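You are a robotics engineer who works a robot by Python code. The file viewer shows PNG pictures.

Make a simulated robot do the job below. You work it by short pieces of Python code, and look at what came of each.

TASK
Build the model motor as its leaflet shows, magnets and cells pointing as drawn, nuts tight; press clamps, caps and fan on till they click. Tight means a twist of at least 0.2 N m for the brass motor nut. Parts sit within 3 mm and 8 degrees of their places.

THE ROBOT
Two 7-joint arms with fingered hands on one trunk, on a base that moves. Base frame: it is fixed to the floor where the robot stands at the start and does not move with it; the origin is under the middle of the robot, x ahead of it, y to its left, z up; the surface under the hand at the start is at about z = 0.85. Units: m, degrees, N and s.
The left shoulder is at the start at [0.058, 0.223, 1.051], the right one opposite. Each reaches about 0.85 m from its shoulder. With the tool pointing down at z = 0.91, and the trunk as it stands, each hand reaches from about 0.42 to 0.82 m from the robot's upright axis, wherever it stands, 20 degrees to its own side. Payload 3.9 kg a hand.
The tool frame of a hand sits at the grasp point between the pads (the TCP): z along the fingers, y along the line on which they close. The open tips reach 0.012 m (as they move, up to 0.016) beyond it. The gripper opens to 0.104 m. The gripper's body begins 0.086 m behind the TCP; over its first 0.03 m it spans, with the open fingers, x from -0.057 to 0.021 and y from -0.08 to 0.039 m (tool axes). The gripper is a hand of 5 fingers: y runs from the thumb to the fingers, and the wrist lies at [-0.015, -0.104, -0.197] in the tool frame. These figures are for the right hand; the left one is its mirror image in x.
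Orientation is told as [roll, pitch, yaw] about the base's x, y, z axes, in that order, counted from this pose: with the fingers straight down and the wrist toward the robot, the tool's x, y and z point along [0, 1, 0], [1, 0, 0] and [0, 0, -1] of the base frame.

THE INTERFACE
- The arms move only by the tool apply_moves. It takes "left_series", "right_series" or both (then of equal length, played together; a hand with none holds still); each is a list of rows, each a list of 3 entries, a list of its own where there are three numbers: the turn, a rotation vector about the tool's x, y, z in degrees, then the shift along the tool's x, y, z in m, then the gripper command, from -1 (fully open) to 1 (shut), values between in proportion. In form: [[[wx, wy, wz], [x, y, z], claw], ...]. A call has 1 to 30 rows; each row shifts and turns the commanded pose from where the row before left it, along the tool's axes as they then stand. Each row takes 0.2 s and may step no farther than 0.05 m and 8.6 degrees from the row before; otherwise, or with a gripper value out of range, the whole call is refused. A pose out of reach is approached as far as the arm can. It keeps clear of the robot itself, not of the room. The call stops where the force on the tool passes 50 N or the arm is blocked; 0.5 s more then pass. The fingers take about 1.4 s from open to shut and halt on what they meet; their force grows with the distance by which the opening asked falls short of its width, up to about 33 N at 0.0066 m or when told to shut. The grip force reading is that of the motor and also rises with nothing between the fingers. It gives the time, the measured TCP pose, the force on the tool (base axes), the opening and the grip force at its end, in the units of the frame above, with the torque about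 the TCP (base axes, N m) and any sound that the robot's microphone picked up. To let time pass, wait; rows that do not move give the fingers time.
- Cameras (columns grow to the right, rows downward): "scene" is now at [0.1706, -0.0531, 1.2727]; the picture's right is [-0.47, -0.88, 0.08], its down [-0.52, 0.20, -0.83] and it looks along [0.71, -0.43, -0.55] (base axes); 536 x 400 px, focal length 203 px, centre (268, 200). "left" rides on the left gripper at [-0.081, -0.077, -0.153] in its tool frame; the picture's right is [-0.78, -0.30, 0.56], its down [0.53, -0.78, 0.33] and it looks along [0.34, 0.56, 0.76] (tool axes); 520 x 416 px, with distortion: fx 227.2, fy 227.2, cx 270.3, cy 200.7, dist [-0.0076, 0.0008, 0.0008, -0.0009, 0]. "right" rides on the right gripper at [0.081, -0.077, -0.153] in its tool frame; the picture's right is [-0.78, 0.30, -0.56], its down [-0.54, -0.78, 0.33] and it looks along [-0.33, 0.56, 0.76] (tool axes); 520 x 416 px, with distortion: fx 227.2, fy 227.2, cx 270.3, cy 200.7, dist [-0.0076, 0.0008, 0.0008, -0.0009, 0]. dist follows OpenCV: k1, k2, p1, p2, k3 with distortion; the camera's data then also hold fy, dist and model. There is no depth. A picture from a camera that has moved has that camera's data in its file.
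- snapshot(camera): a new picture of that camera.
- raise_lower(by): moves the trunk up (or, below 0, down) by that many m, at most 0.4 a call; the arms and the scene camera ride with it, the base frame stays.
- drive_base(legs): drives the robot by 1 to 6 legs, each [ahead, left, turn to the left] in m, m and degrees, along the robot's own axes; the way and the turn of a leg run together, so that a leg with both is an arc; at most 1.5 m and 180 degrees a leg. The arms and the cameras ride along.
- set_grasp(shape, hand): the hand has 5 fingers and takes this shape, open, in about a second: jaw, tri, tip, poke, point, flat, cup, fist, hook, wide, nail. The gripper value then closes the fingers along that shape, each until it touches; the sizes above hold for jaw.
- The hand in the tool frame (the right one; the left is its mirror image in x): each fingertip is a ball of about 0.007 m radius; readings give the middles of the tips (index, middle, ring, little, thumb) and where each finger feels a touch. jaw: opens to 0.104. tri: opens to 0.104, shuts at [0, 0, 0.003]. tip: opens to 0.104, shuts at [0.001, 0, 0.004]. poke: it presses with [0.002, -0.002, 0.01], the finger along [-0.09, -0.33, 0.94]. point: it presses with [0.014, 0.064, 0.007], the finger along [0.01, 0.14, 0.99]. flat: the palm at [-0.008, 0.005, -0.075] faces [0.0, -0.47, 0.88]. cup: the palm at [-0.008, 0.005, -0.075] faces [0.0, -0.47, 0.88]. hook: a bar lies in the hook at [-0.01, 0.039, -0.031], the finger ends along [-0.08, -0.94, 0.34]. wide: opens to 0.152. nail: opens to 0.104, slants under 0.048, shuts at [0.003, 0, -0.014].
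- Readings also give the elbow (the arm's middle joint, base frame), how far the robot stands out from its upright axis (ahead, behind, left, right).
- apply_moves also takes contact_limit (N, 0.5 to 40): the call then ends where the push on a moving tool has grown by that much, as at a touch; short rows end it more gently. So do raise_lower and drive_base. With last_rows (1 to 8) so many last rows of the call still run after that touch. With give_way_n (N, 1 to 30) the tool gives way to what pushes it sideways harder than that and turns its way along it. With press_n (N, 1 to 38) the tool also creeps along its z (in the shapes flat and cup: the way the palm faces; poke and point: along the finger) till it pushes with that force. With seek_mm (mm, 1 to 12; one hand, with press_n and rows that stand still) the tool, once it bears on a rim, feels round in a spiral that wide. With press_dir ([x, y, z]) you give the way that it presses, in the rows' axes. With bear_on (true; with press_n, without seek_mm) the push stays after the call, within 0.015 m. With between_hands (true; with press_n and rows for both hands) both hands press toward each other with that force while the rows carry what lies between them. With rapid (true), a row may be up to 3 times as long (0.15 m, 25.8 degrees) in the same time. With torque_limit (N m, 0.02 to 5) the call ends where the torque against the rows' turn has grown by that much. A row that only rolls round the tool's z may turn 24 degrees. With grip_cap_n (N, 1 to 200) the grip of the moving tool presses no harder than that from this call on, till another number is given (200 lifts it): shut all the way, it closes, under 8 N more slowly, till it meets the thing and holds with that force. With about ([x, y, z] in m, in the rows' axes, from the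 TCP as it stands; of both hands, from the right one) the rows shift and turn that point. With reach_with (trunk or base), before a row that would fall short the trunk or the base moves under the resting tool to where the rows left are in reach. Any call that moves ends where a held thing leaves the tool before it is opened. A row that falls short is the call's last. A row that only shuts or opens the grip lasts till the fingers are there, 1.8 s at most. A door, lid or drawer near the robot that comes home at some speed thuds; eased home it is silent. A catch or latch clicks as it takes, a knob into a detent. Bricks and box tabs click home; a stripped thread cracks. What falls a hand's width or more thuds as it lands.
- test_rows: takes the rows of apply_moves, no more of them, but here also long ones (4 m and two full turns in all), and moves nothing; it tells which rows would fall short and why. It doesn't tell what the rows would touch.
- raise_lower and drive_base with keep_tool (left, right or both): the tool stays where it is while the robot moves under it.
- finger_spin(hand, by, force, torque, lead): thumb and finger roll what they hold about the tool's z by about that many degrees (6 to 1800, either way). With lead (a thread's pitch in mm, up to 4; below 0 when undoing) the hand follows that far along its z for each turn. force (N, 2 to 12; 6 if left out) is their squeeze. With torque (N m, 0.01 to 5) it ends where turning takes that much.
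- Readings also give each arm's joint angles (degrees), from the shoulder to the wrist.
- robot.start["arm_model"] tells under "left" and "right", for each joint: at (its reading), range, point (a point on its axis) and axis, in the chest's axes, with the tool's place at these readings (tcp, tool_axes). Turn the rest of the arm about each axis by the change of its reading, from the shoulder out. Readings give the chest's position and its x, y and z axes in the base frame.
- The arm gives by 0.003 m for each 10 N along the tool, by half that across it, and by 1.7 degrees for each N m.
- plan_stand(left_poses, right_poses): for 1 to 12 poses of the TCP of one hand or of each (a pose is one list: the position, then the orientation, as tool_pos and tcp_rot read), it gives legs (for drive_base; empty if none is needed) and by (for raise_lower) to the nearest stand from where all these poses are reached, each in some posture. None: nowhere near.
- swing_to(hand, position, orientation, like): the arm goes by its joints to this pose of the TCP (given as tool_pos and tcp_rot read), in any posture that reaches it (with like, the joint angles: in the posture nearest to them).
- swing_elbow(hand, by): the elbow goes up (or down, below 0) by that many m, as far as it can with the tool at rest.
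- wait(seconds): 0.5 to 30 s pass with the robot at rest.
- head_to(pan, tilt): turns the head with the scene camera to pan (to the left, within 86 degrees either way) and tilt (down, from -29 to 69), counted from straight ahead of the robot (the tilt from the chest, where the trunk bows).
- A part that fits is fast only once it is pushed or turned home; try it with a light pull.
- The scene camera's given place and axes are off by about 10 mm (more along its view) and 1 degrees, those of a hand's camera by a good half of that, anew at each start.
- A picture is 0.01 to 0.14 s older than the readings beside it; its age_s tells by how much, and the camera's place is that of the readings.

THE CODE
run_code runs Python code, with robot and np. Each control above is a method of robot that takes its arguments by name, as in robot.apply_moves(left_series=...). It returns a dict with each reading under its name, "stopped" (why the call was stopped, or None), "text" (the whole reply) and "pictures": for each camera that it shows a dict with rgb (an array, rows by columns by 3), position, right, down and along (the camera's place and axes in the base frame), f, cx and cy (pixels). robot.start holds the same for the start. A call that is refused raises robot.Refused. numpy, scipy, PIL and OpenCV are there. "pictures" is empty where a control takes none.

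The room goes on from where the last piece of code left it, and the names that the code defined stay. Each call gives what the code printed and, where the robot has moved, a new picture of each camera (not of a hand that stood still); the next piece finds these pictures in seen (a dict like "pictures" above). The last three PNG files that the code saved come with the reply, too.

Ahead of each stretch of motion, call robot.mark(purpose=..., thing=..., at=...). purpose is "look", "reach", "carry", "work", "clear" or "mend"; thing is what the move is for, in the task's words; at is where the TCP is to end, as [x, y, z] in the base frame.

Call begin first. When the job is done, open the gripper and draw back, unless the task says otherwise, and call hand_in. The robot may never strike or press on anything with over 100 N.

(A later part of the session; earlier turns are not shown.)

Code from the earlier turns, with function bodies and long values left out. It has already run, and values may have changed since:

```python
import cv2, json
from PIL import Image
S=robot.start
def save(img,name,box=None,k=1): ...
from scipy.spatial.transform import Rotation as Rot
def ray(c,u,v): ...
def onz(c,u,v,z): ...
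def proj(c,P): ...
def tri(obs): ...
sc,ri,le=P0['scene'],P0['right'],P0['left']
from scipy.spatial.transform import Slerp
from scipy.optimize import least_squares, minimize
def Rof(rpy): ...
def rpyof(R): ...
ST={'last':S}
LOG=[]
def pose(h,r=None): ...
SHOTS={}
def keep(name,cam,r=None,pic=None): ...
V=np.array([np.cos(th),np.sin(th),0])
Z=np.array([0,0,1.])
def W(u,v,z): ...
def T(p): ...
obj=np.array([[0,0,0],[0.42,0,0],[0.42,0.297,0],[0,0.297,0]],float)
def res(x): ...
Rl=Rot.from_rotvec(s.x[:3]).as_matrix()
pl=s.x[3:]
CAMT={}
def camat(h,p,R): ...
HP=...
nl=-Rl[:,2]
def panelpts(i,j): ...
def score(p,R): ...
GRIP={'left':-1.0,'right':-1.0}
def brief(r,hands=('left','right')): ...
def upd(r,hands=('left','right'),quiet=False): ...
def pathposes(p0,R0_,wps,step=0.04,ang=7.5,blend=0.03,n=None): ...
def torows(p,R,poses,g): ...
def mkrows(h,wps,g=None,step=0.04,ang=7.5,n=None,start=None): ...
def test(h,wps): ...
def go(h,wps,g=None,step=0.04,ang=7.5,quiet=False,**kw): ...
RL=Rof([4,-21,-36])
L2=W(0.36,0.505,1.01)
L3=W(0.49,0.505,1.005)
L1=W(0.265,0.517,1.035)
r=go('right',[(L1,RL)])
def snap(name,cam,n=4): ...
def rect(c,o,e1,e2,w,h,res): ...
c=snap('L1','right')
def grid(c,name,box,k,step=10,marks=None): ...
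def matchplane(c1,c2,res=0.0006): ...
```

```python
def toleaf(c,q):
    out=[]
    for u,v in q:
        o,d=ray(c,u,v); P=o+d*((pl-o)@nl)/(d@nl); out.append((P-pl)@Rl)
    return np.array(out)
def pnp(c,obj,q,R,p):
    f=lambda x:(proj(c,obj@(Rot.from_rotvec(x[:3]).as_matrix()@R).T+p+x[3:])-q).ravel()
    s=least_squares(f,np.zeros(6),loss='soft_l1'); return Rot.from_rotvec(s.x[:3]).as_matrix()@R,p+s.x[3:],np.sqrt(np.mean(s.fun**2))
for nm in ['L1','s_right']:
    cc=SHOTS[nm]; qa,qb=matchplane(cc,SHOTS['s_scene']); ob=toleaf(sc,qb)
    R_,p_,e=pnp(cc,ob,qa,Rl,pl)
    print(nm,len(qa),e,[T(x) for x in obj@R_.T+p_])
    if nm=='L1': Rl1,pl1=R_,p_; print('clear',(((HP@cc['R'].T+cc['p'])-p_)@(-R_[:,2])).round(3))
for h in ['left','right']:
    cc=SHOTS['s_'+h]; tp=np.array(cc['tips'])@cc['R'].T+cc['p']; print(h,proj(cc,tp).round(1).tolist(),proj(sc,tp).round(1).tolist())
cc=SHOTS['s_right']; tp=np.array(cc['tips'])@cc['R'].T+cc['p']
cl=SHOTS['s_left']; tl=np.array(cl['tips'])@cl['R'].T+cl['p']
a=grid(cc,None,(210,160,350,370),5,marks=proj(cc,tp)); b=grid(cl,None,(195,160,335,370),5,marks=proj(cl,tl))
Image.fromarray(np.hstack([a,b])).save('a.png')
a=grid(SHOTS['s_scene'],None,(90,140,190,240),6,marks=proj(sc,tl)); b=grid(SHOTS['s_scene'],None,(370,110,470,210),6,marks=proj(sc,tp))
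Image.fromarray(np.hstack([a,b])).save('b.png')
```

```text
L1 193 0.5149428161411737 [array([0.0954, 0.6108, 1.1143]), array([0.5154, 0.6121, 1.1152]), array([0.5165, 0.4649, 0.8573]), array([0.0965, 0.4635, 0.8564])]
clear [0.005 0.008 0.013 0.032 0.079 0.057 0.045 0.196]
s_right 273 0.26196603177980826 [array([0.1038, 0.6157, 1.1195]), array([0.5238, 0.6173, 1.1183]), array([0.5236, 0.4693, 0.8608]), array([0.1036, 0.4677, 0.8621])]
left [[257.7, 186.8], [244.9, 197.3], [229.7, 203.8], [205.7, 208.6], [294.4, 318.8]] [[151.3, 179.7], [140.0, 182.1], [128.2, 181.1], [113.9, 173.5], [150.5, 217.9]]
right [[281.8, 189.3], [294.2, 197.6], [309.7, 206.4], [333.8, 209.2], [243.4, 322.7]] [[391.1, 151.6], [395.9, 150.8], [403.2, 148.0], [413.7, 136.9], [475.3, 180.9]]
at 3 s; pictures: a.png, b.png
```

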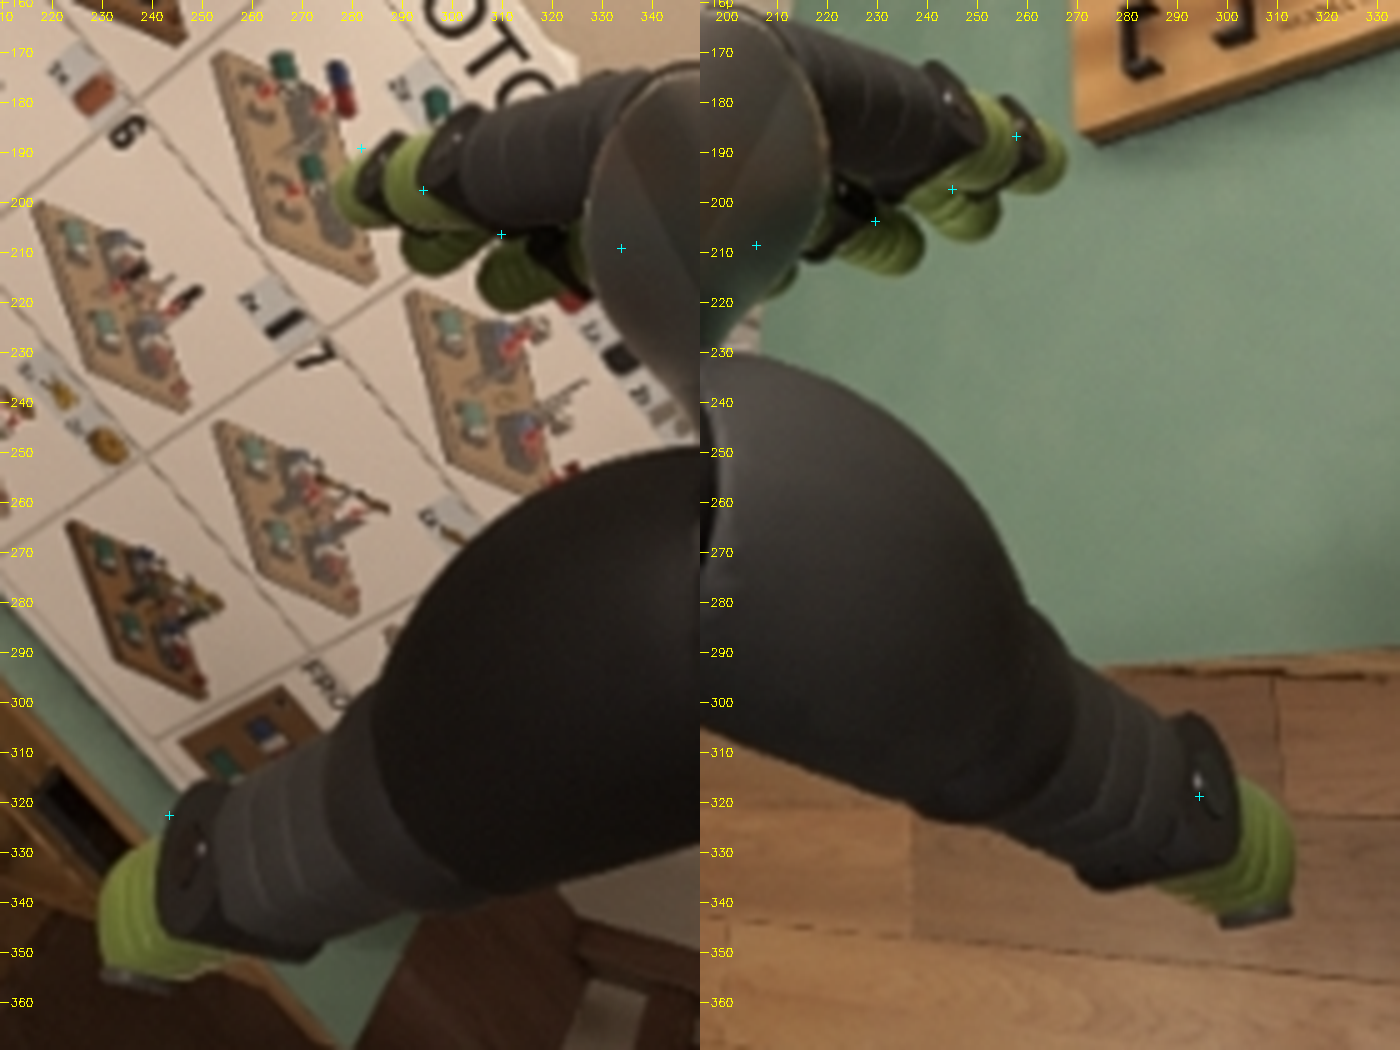

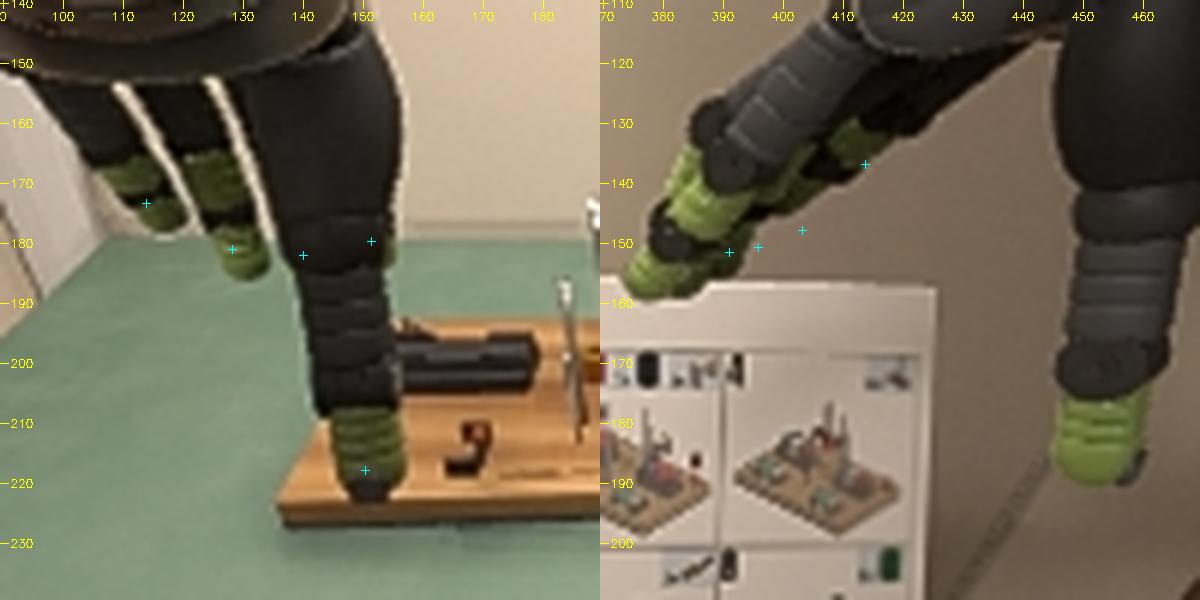

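```python
ERR={k:np.zeros(6) for k in ['left','right','scene']}
def cor(c,e=None):
    # corrected camera: error (rotvec, shift) in the camera's own axes
    e=ERR[c['cam']] if e is None else e
    M=np.stack([c['right'],c['down'],c['along']],1); u_,s_,vt=np.linalg.svd(M); M=u_@vt
    pos=np.array(c['position'],float)
    d=dict(c); d['position']=pos+M@e[3:]; M2=M@Rot.from_rotvec(e[:3]).as_matrix()
    d['right'],d['down'],d['along']=M2.T; return d
qa1,qb1=matchplane(SHOTS['L1'],SHOTS['s_scene']); ob1=toleaf(sc,qb1)
qa2,qb2=matchplane(SHOTS['s_right'],SHOTS['s_scene']); ob2=toleaf(sc,qb2)
cr=SHOTS['s_right']; cl=SHOTS['s_left']; cs=SHOTS['s_scene']
tr=np.array(cr['tips'])@cr['R'].T+cr['p']; tl=np.array(cl['tips'])@cl['R'].T+cl['p']
def res(x):
    er,es,el=x[:6],x[6:12],x[12:18]; R=Rot.from_rotvec(x[18:21]).as_matrix()@Rl; p=pl+x[21:24]; k=1+x[24]
    o=[]
    for nm,ob,q,e in [('L1',ob1,qa1,er),('s_right',ob2,qa2,er),('s_scene',ob2,qb2,es)]:
        o.append((proj(cor(SHOTS[nm],e),k*ob@R.T+p)-q).ravel()*0.3)
    o.append((proj(cor(cr,er),tr[[0,1,2,4]])-[[283.5,198],[296.5,207.5],[312.5,215],[240.5,343]]).ravel()*0.7)
    o.append((proj(cor(cl,el),tl[[0,1,2,4]])-[[261,191],[247.5,200.5],[232,208],[302,333]]).ravel()*0.7)
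    o.append((proj(cor(cs,es),np.r_[tl[[2,3,4]],tr[[0,4]]])-[[130,181.5],[116,173.5],[151,217.5],[378,154.5],[452,183]]).ravel()*0.7)
    for (a,b,c_) in [((229,222),(176,106),(406.5,139.5)),((229,193),(225,88),(382,71))]:
        P,e=tri([(cor(cs,es),*a),(cor(cr,er),*b),(cor(cl,el),*c_)]); o.append(np.zeros(0))
    for e,s in ((er,.6),(el,.6),(es,1)): o+= [e[:3]/np.radians(s),e[3:]/(0.01*s)]
    return np.concatenate(o)
s=least_squares(res,np.zeros(25),x_scale=0.01); x=s.x
print('right',np.degrees(x[:3]),x[3:6]); print('scene',np.degrees(x[6:9]),x[9:12]); print('left',np.degrees(x[12:15]),x[15:18]); print('scale',1+x[24])
print(s.fun[-44:].round(1))
R_=Rot.from_rotvec(x[18:21]).as_matrix()@Rl; p_=pl+x[21:24]
print([T(q) for q in (1+x[24])*obj@R_.T+p_]); cc=SHOTS['L1']
print('clear',(((HP@cc['R'].T+cc['p'])-p_)@(-R_[:,2])).round(3))
```

```text
right [-0.0756 -0.7271 -0.3984] [ 0.0015 -0.0088  0.0086]
scene [ 0.7754  0.4754 -0.3012] [ 0.0075  0.0039 -0.0193]
left [ 0.0888 -0.0674  0.0177] [-0.0035 -0.0037  0.0093]
scale 1.0029797030613765
[ 0.   0.1 -0.1 -0.6  0.   0.5  0.6 -0.2  0.1 -0.3  0.2  0.7 -0.1  0.1 -0.2 -0.4 -0.5  0.3 -0.1  0.7 -0.3 -0.8  0.1  0.8  0.5  0.2 -0.1 -1.2 -0.7  0.3 -1.5
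  1.4  0.1 -0.1  0.  -0.6 -0.6  1.5  0.8  0.5 -0.3  0.7  0.4 -1.9]
[array([0.0954, 0.6226, 1.1144]), array([0.5167, 0.6282, 1.1131]), array([0.5179, 0.4781, 0.8558]), array([0.0967, 0.4724, 0.8571])]
clear [0.017 0.019 0.025 0.044 0.09  0.07  0.057 0.206]
at 3 s; pictures: none, as the robot has not moved
```

```python
ERR['right']=x[:6].copy(); ERR['scene']=x[6:12].copy(); ERR['left']=x[12:18].copy()
Rl,pl=R_,p_; nl=-Rl[:,2]
L2=W(0.365,0.497,1.017); print((((HP@RL.T+L2)-pl)@nl).min())
robot.mark(purpose='look',thing='leaflet',at=L2.tolist())
r=go('right',[(L2,RL)])
c=snap('L2','right')
save(rect(cor(c),pl+0.10*Rl[:,0]+0.02*Rl[:,1],Rl[:,0],Rl[:,1],0.225,0.28,0.0002),'a.png')
```

```text
0.024449244824025156
t 4.0 stopped: None
  right uvz [0.3648 0.4964 1.0168] xyz [ 0.3381 -0.515   1.0168] rpy [4.0, -20.9, -36.0] F [-0.2, 0.5, 0.3] Tq [0.03, -0.03, 0.01] gap 0.1036 gf 0.1
   > right joints allow a turn about the tool's z of: [30.0, -130.0]
at 4 s; pictures: scene, right, a.png
```

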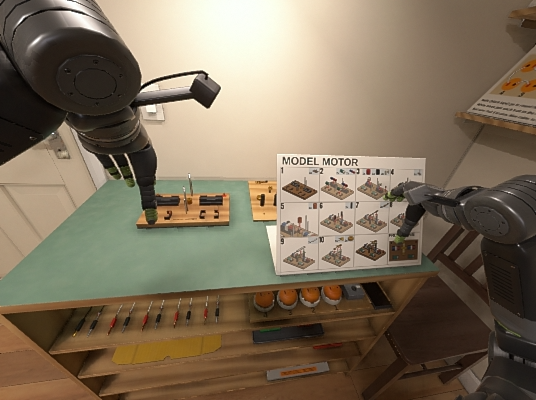

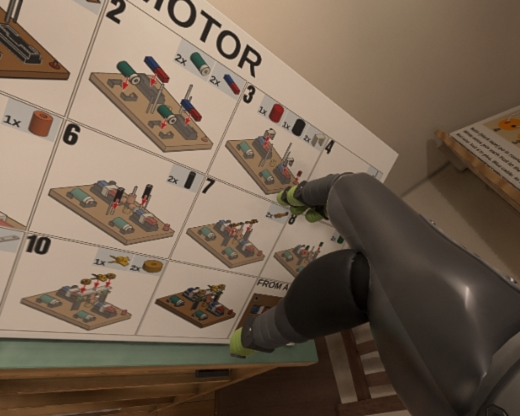

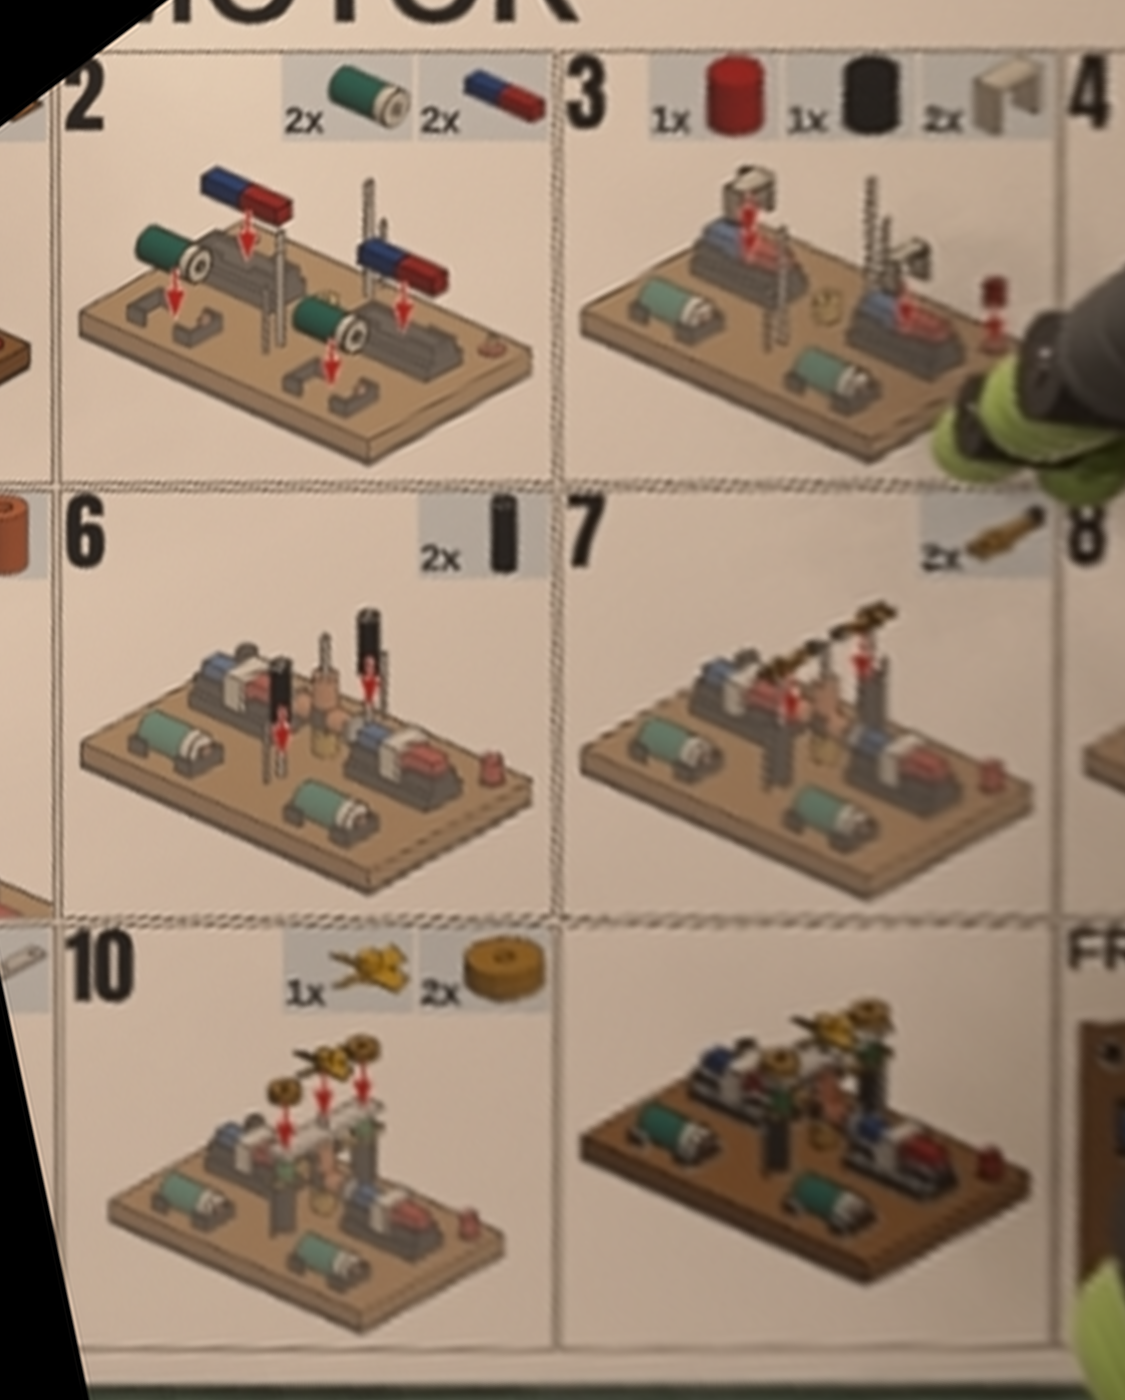

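```python
best=[]
for u in np.arange(0.46,0.56,0.01):
  for z in np.arange(0.97,1.04,0.01):
    for rpy in ([4,-21,-36],[12,-21,-36],[20,-21,-36],[12,-21,-46],[20,-21,-46]):
        R=Rof(rpy); p=W(u,0.5,z); d=(((HP@R.T+p)-pl)@nl).min(); p=p+V*(d-0.024)/(-nl@V)
        s_=score(p,R); best.append((np.log(s_[[2,3,6,7,10,11]]+.05).mean(),T(p),rpy,s_))
best.sort(key=lambda a:-a[0])
for b in best[:3]: print(b)
L3=W(*best[0][1]); R3=Rof(best[0][2])
t=test('right',[(L3,R3)])
```

```text
(np.float64(0.1315338248060438), array([0.49 , 0.496, 1.01 ]), [12, -21, -36], array([0.    , 0.    , 1.3441, 1.0317, 0.    , 0.    , 1.2455, 0.9674, 0.    , 0.    , 1.1346, 0.8851]))
(np.float64(0.12425279169603064), array([0.51  , 0.4839, 0.99  ]), [20, -21, -36], array([0.    , 0.    , 1.2629, 1.053 , 0.    , 0.    , 1.185 , 1.0002, 0.    , 0.    , 1.0985, 0.927 ]))
(np.float64(0.11564035935869915), array([0.51  , 0.4897, 1.    ]), [20, -21, -36], array([0.    , 0.    , 1.253 , 1.0472, 0.    , 0.    , 1.1736, 0.9905, 0.    , 0.    , 1.0867, 0.9173]))
every row is in reach
right fingertips at the last pose, as now bent (base frame): [[0.342, -0.659, 1.03], [0.334, -0.674, 1.026], [0.324, -0.687, 1.026], [0.307, -0.698, 1.04], [0.251, -0.599, 0.987]]
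at 4 s; pictures: scene
```

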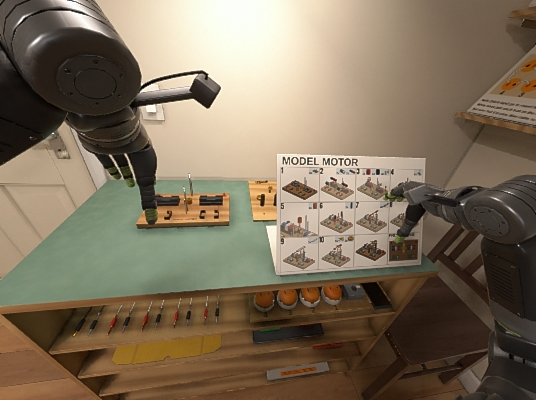

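```python
robot.mark(purpose='look',thing='leaflet',at=L3.tolist())
r=go('right',[(L3,R3)])
c=snap('L3','right')
save(rect(cor(c),pl+0.205*Rl[:,0]+0.02*Rl[:,1],Rl[:,0],Rl[:,1],0.22,0.28,0.0002),'a.png')
save(rect(cor(c),pl+0.305*Rl[:,0]+0.20*Rl[:,1],Rl[:,0],Rl[:,1],0.115,0.095,0.0001),'b.png')
```

```text
t 5.4 stopped: None
  right uvz [0.4904 0.4955 1.0101] xyz [ 0.2935 -0.6324  1.0101] rpy [12.0, -21.4, -36.3] F [0.0, 0.3, -0.2] Tq [-0.01, 0.0, 0.0] gap 0.1036 gf 0.0
   > right joints allow a turn about the tool's z of: [80.0, -110.0]
at 5 s; pictures: scene, right, a.png, b.png
```

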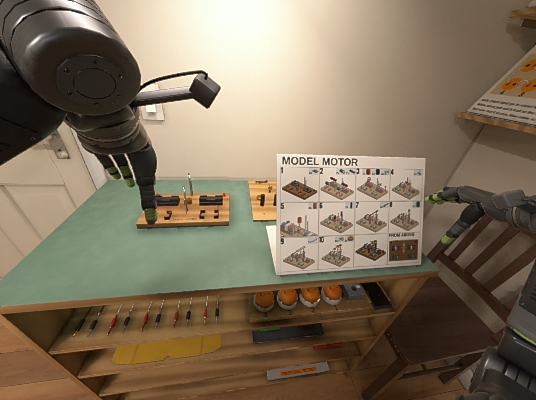

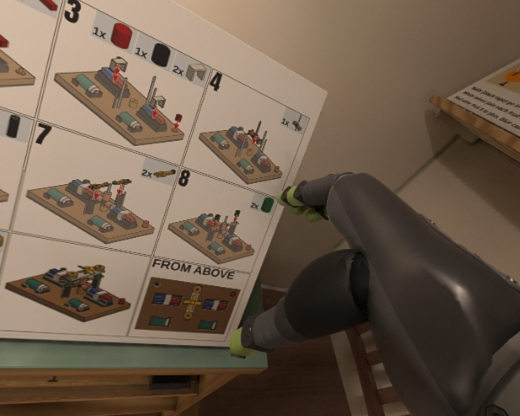

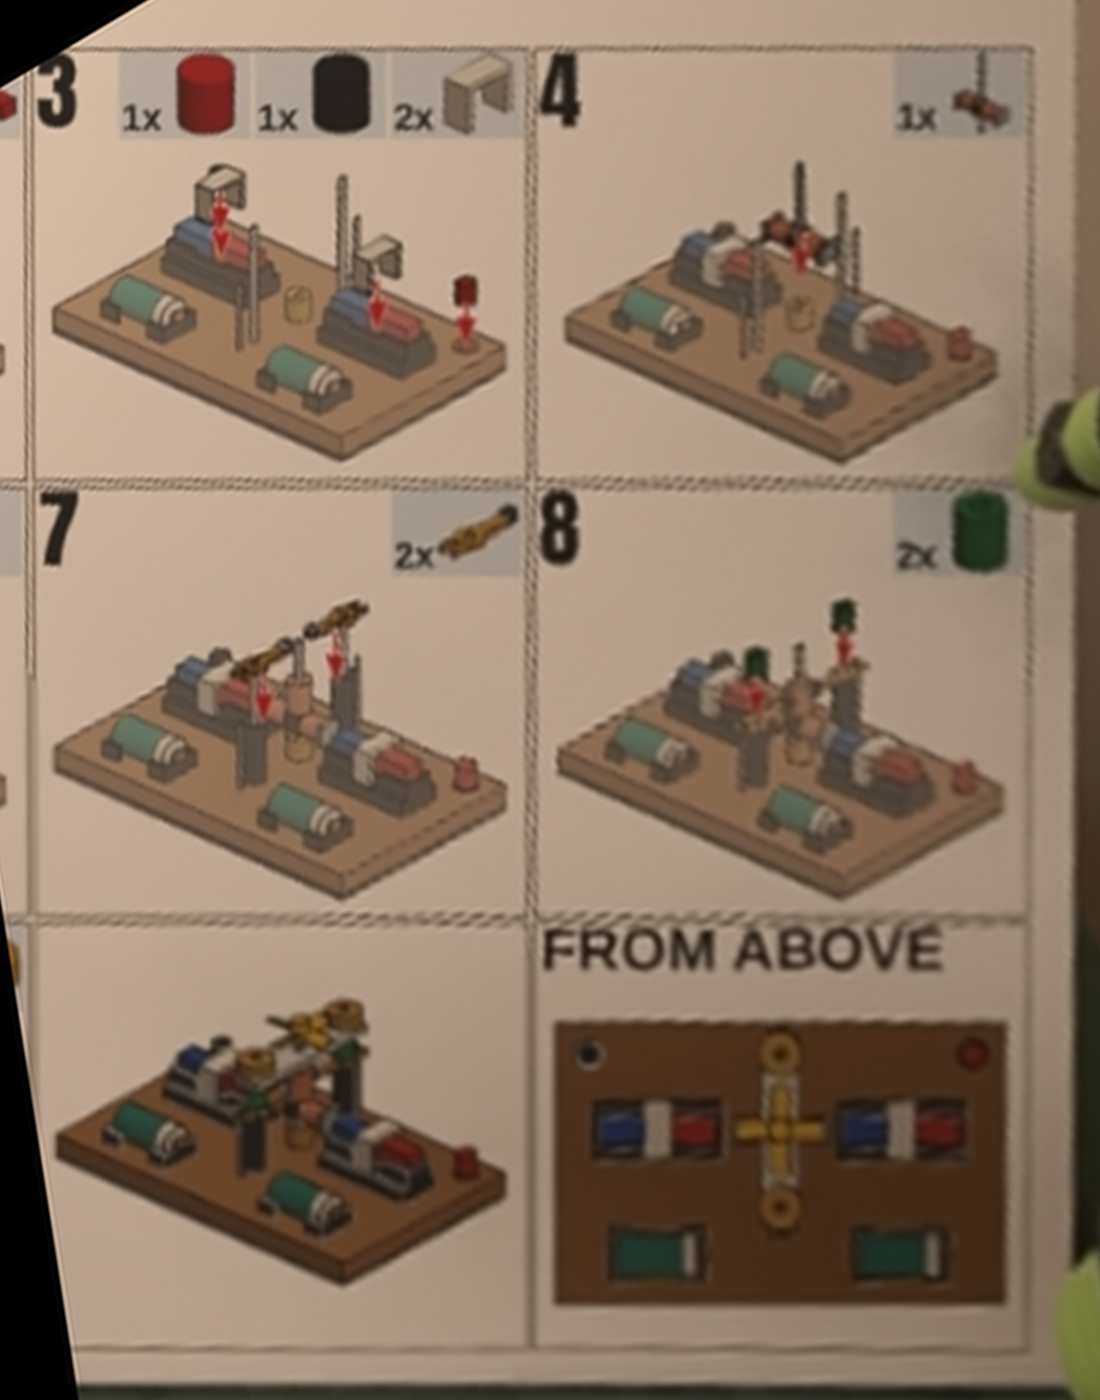

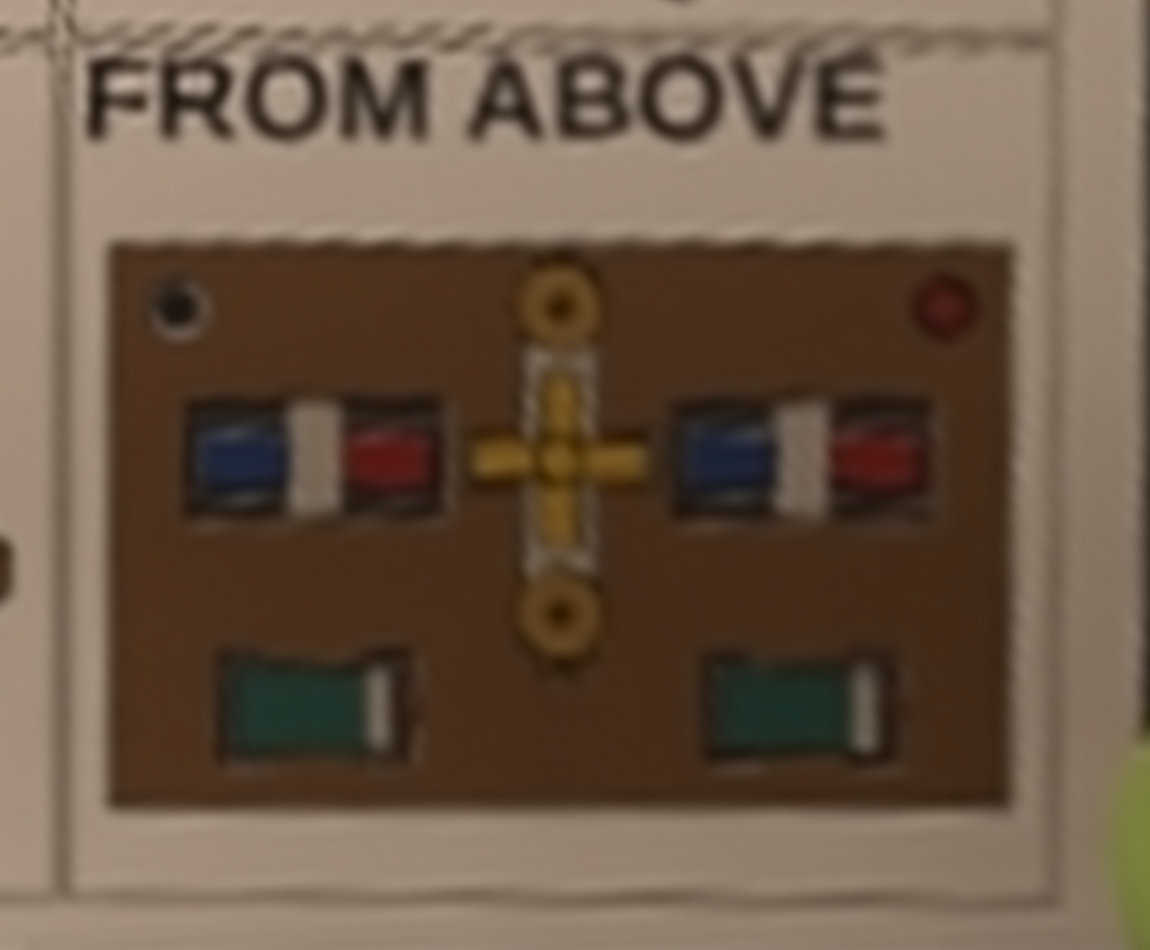

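```python
robot.mark(purpose='look',thing='parts behind the leaflet',at=(pose('right')[0]+0.2*Z).tolist())
r=upd(robot.raise_lower(by=0.2)); print(r['text'])
c=snap('H1','right'); c=snap('H1l','left'); c=snap('H1s','scene')
```

```text
t 8.5 stopped: None
  left uvz [-0.1453  0.4695  1.2882] xyz [ 0.4907 -0.0275  1.2882] rpy [0.2, 0.2, 0.1] F [1.3, 1.2, -0.5] Tq [0.02, 0.03, 0.0] gap 0.1036 gf 0.0
  right uvz [0.4895 0.4967 1.21  ] xyz [ 0.2949 -0.6319  1.21  ] rpy [12.0, -21.1, -36.3] F [0.2, -0.1, 0.4] Tq [-0.01, 0.01, -0.01] gap 0.1036 gf 0.1
clock: 8.5
left_tool_pos: [0.4907, -0.0275, 1.2882]
left_tcp_rot: [0.2, 0.2, 0.1]
left_ft_force: [1.3, 1.2, -0.5]
left_wrist_torque: [0.02, 0.03, 0.0]
left_finger_gap: 0.1036
left_gripper_force: 0.0
left_shape: jaw
left_fingertips: [[-0.0064, 0.0587, 0.0026], [0.0117, 0.059, 0.0044], [0.0283, 0.0602, 0.0], [0.0433, 0.0567, -0.0187], [0.0006, -0.0583, 0.0018]]
left_joint angles: [95.4, 3.5, -53.4, 83.8, 50.8, -115.2, 60.7]
left_elbow: [0.3359, 0.2267, 1.3029]
right_tool_pos: [0.2949, -0.6319, 1.21]
right_tcp_rot: [12.0, -21.1, -36.3]
right_ft_force: [0.2, -0.1, 0.4]
right_wrist_torque: [-0.01, 0.01, -0.01]
right_finger_gap: 0.1036
right_gripper_force: 0.1
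right_shape: jaw
right_fingertips: [[0.006, 0.0579, 0.0034], [-0.0103, 0.0592, 0.0041], [-0.0284, 0.0588, 0.0005], [-0.0425, 0.0571, -0.0188], [0.0003, -0.0595, 0.0017]]
right_joint angles: [6.6, 51.6, 65.7, 112.9, 49.7, -100.8, 8.3]
right_elbow: [0.0409, -0.4891, 1.0734]
trunk travel left (down, up): [-0.375, 0.016]
robot x, y, heading: [0.0037, 0.0001, 0.1]
stands out: [0.567, 0.315, 0.295, 0.709]
chest position: [-0.0281, -0.0031, 1.2602]
chest axes: [[1.0, 0.0, -0.0023], [0.0, 1.0, 0.0025], [0.0023, -0.0025, 1.0]]
head pan, tilt: [-28.5, 25.0]
at 9 s; pictures: scene, right, left
```

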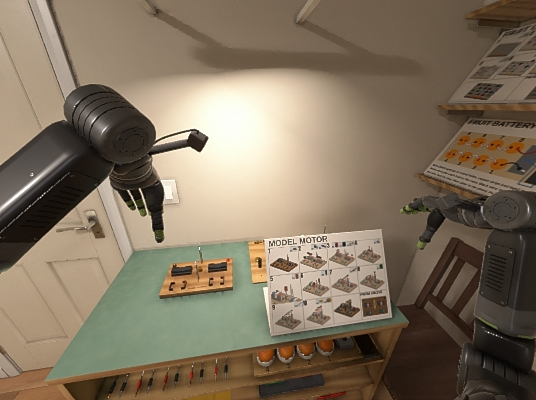

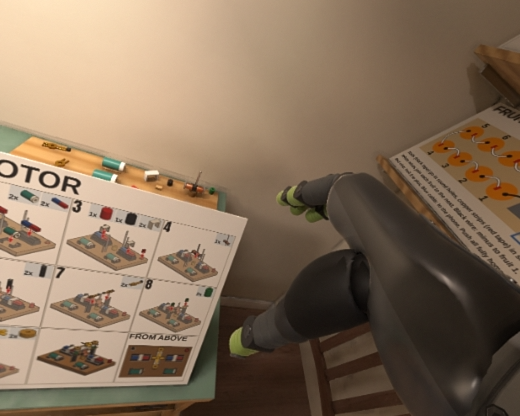

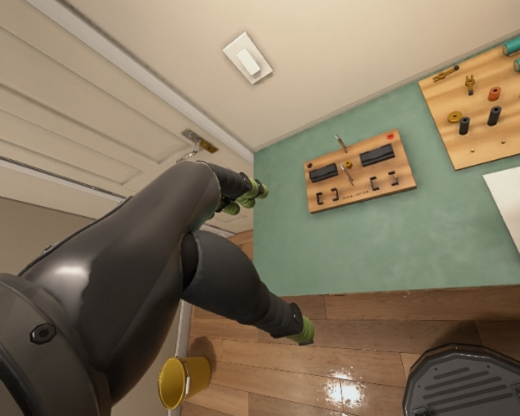

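```python
AM=S['arm_model']
def chest(r=None):
    r=r or ST['last']; return np.array(r['chest position'],float),np.array(r['chest axes'],float).T
def rod(a,t):
    K=np.array([[0,-a[2],a[1]],[a[2],0,-a[0]],[-a[1],a[0],0]]); return np.eye(3)+np.sin(t)*K+(1-np.cos(t))*K@K
MD={h:dict(at=np.array(AM[h]['at']),pt=np.array(AM[h]['point']),ax=np.array(AM[h]['axis'])/np.linalg.norm(AM[h]['axis'],axis=1)[:,None],tcp=np.array(AM[h]['tcp']),tR=np.array(AM[h]['tool_axes']).T,rg=np.array(AM[h]['range'])) for h in AM}
def fk(h,q,ch=None):
    m=MD[h]; pc,Rc=ch or chest(); R=Rc.copy(); t=pc.copy(); pts=[]; axs=[]
    for i in range(7):
        pts.append(R@m['pt'][i]+t); axs.append(R@m['ax'][i])
        Ri=rod(m['ax'][i],np.radians(q[i]-m['at'][i])); t=t+R@(m['pt'][i]-Ri@m['pt'][i]); R=R@Ri
    return R@m['tcp']+t,R@m['tR'],np.array(pts),np.array(axs)
for h in ['left','right']:
    p,R,pts,_=fk(h,ST['last'][h+'_joint angles']); print(p-pose(h)[0],rpyof(R),'\n',np.array([T(a) for a in pts]),np.linalg.norm(np.diff(pts,axis=0),axis=1), R.T@(pts[5]-p))
c=cor(SHOTS['H1s']); cl=cor(SHOTS['H1l']); cr=cor(SHOTS['H1'])
for n,u,v in [('FL',47,378),('FR',408,321),('BL',133,251),('base FL',160,294),('baseFR',234,287),('baseBR',232,258)]: print(n,T(onz(c,u,v,0.855)))
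for n,u,v in [('FL',255,297),('BL',253,151),('base FL',309,213),('baseFR',417,187),('baseBR',398,130),('parts FL',454,169),('parts BL',418,81),('stand',482,175)]: print(n,T(onz(cl,u,v,0.855)))
for n,u,v in [('FR',215,398),('BR',225,191),('parts BR',218,195),('rotor',195,190)]: print(n,T(onz(cr,u,v,0.855)))
grid(SHOTS['H1'],'a.png',(0,120,240,230),5)
grid(SHOTS['H1l'],'b.png',(400,25,520,185),7)
```

```text
[0.     0.0032 0.0005] [0.1502 0.1264 0.1426] 
 [[-0.1468 -0.043   1.2607]
 [-0.212  -0.0672  1.2607]
 [-0.2516  0.0223  1.2698]
 [-0.3291  0.2365  1.303 ]
 [-0.2704  0.2898  1.3621]
 [-0.1253  0.3659  1.4863]
 [-0.137   0.3968  1.4422]] [0.0695 0.0983 0.2302 0.0988 0.2056 0.055 ] [ 0.015  -0.1045 -0.1973]
[-0.0013  0.0018  0.0016] [ 11.8767 -21.1078 -36.3126] 
 [[0.141  0.064  1.2605]
 [0.2062 0.0882 1.2605]
 [0.276  0.1215 1.1998]
 [0.4471 0.2093 1.0734]
 [0.4739 0.2518 1.1585]
 [0.496  0.3202 1.3512]
 [0.4999 0.3672 1.323 ]] [0.0695 0.0983 0.2302 0.0989 0.2057 0.055 ] [-0.015  -0.1044 -0.1973]
FL [-0.4992  0.4512  0.855 ]
FR [0.5616 0.4581 0.855 ]
BL [-0.5108  0.9761  0.855 ]
base FL [-0.295   0.6887  0.855 ]
baseFR [-0.0166  0.683   0.855 ]
baseBR [-0.0268  0.8571  0.855 ]
FL [-0.4957  0.4447  0.855 ]
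BL [-0.5178  0.978   0.855 ]
base FL [-0.3017  0.6683  0.855 ]
baseFR [-0.0259  0.6727  0.855 ]
baseBR [-0.0294  0.8427  0.855 ]
parts FL [0.0502 0.6948 0.855 ]
parts BL [0.0477 0.9733 0.855 ]
stand [0.0897 0.6666 0.855 ]
FR [0.5663 0.4601 0.855 ]
BR [0.5534 0.9957 0.855 ]
parts BR [0.5314 0.9651 0.855 ]
rotor [0.4585 0.9559 0.855 ]
at 9 s; pictures: a.png, b.png
```

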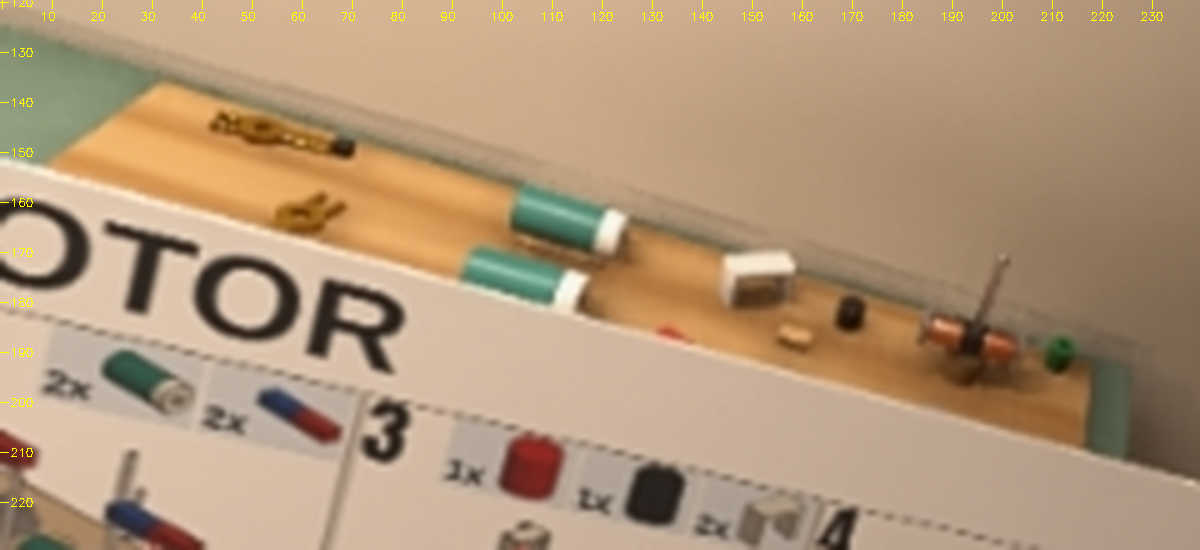

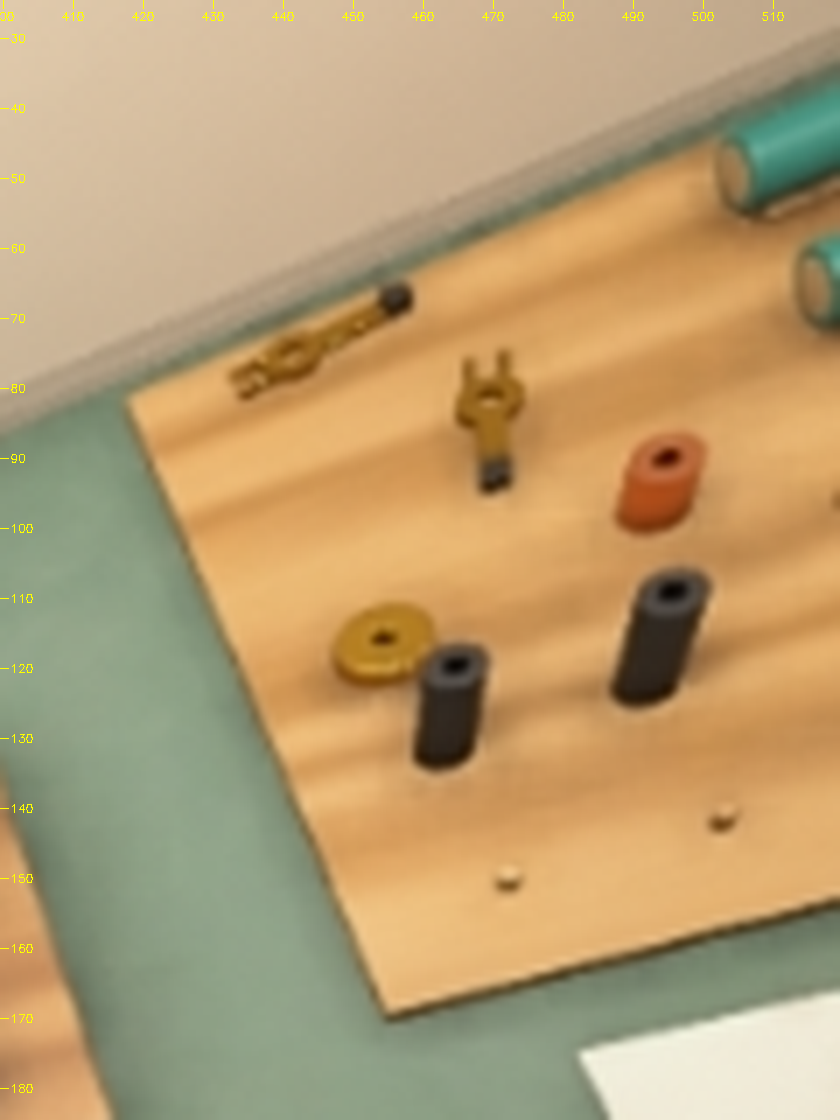

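```python
for n,c in SHOTS.items():
    if c['cam']!='scene':
        M=np.stack([c['right'],c['down'],c['along']],1); 
        print(n,c['R'].T@(c['position']-c['p']),Rot.from_matrix(CAMT[c['cam']]['M']@c['R'].T@M).as_rotvec(degrees=True).round(2))
a=grid(SHOTS['s_left'],None,(380,335,520,416),7); b=grid(SHOTS['H1l'],None,(380,335,520,416),7)
Image.fromarray((np.vstack([a,b])/255)**0.6*255).convert('RGB') if False else None
save(255*(np.vstack([a,b])/255.)**0.7,'a.png')
a=grid(SHOTS['s_right'],None,(0,235,90,416),6); b=grid(SHOTS['H1s'],None,(380,200,536,381),6)
save(255*(np.hstack([a,b])/255.)**0.6,'b.png')
```

```text
s_left [-0.0815 -0.0772 -0.1528] [0.06 0.03 0.01]
s_right [ 0.0819 -0.0754 -0.1532] [-0.05  0.03  0.01]
L1 [ 0.0823 -0.0777 -0.1538] [-0.02  0.12 -0.11]
L2 [ 0.0803 -0.0767 -0.1534] [ 0.09  0.1  -0.02]
L3 [ 0.0811 -0.0766 -0.1541] [ 0.04  0.01 -0.03]
H1 [ 0.0805 -0.0759 -0.1531] [-0.14 -0.02 -0.11]
H1l [-0.0815 -0.0767 -0.1522] [0.07 0.01 0.14]
at 9 s; pictures: a.png, b.png
```

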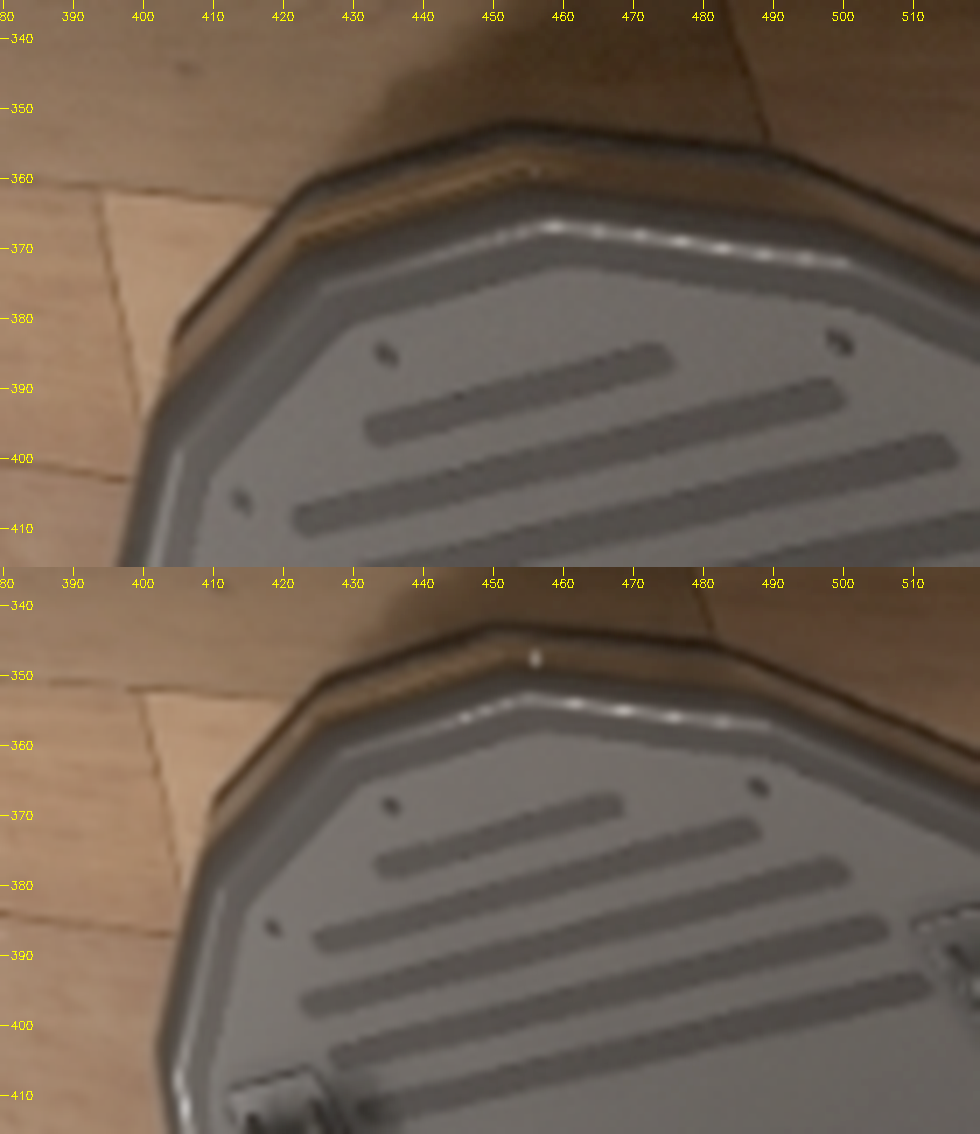

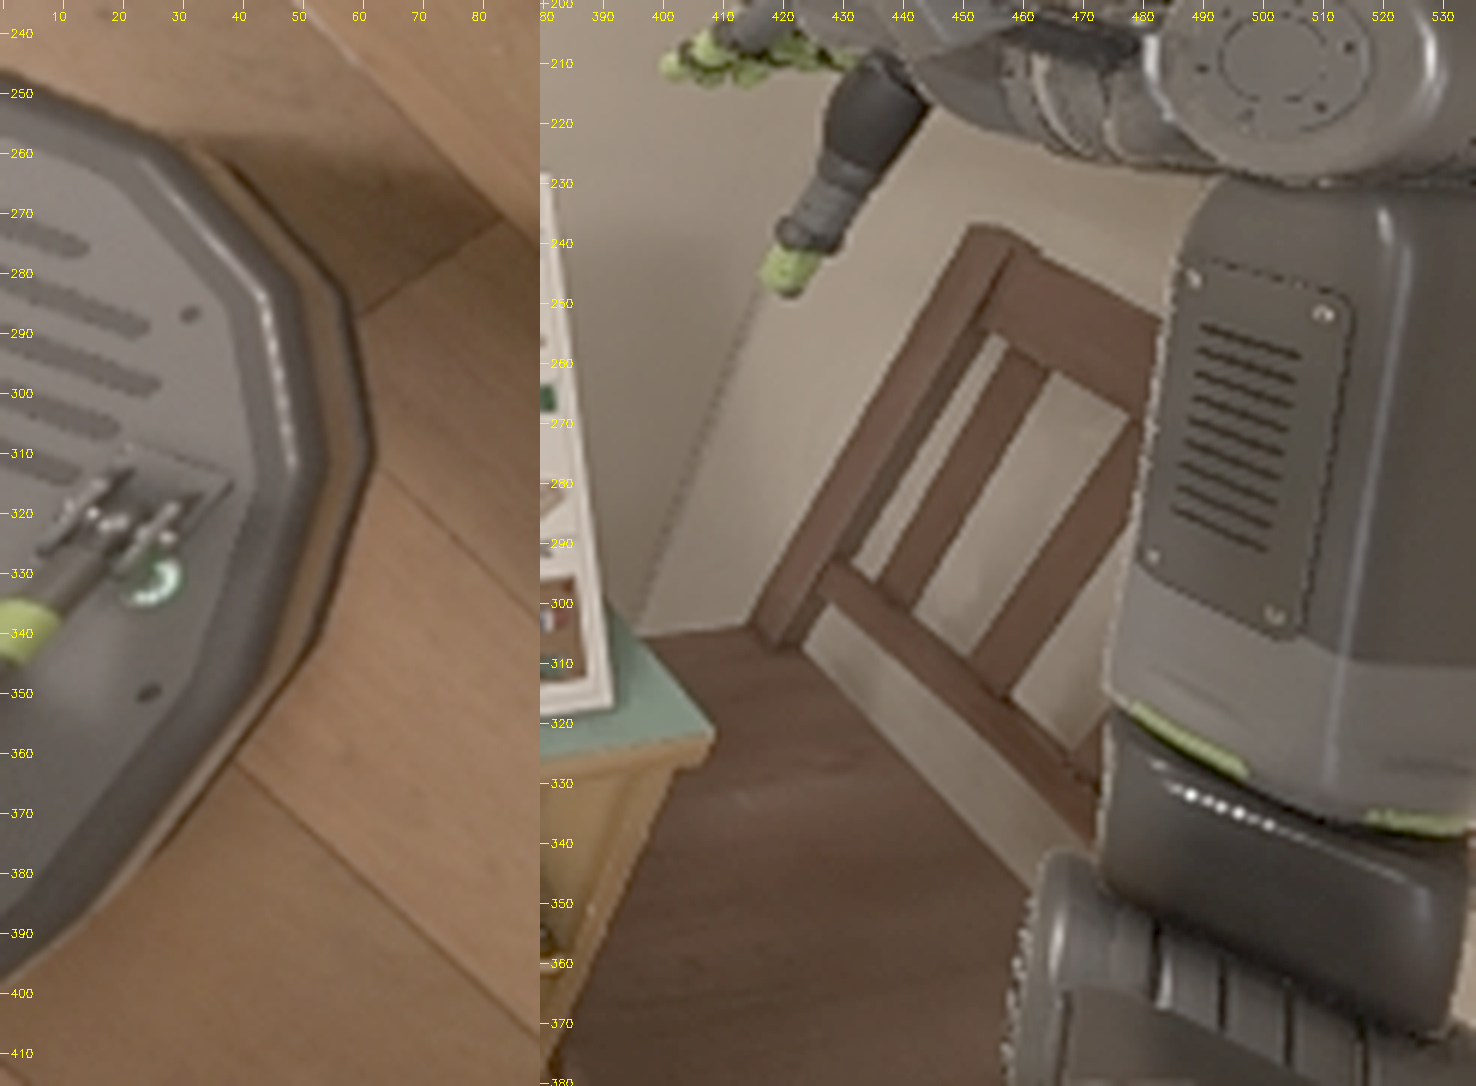

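```python
a,b,d=cor(SHOTS['s_left']),cor(SHOTS['H1l']),cor(SHOTS['s_right'])
for p1,p2 in [((404,382),(409.5,368)),((422,361),(425.5,350.5)),((452,351.5),(450,342.5)),((491,356),(483,345.5)),((434.5,385),(435.5,368.5)),((499,383.5),(488,366))]:
    print(tri([(a,*p1),(b,*p2)]))
print(tri([(a,499,383.5),(b,488,366),(d,31,287)]))
for zz in (0.03,0.1):
  print([onz(d,u,v,zz)[:2].round(3).tolist() for u,v in [(38,262),(57,283),(62,310),(53,343),(14,388)]])
  print([onz(a,u,v,zz)[:2].round(3).tolist() for u,v in [(404,382),(422,361),(452,351.5),(491,356)]])
save(255*(np.asarray(SHOTS['s_right']['rgb'])/255.)**0.6,'a.png',(0,60,330,416),3)
save(255*(np.asarray(SHOTS['H1s']['rgb'])/255.)**0.7,'b.png',None,2.5)
```

```text
(array([0.229 , 0.1397, 0.1446]), [[-0.0, -0.0], [0.0, 0.0]])
(array([0.2727, 0.0432, 0.1746]), [[0.5, 0.3], [-0.4, -0.2]])
(array([ 0.2586, -0.0506,  0.0615]), [[0.0, 0.0], [-0.0, -0.0]])
(array([ 0.216 , -0.1511,  0.0514]), [[0.3, -0.2], [-0.3, 0.1]])
(array([0.2259, 0.0332, 0.2693]), [[0.2, 0.1], [-0.1, -0.1]])
(array([ 0.1883, -0.1194,  0.2363]), [[0.5, -0.1], [-0.4, 0.1]])
(array([ 0.1916, -0.1185,  0.2559]), [[0.6, 0.5], [-0.5, 0.4], [1.0, -0.3]])
[[0.263, -0.03], [0.221, -0.133], [0.144, -0.21], [0.04, -0.256], [-0.103, -0.242]]
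[[0.209, 0.165], [0.253, 0.064], [0.254, -0.049], [0.212, -0.151]]
[[0.262, -0.047], [0.222, -0.144], [0.149, -0.217], [0.051, -0.26], [-0.084, -0.246]]
[[0.221, 0.15], [0.263, 0.055], [0.264, -0.052], [0.224, -0.148]]
at 9 s; pictures: a.png, b.png
```

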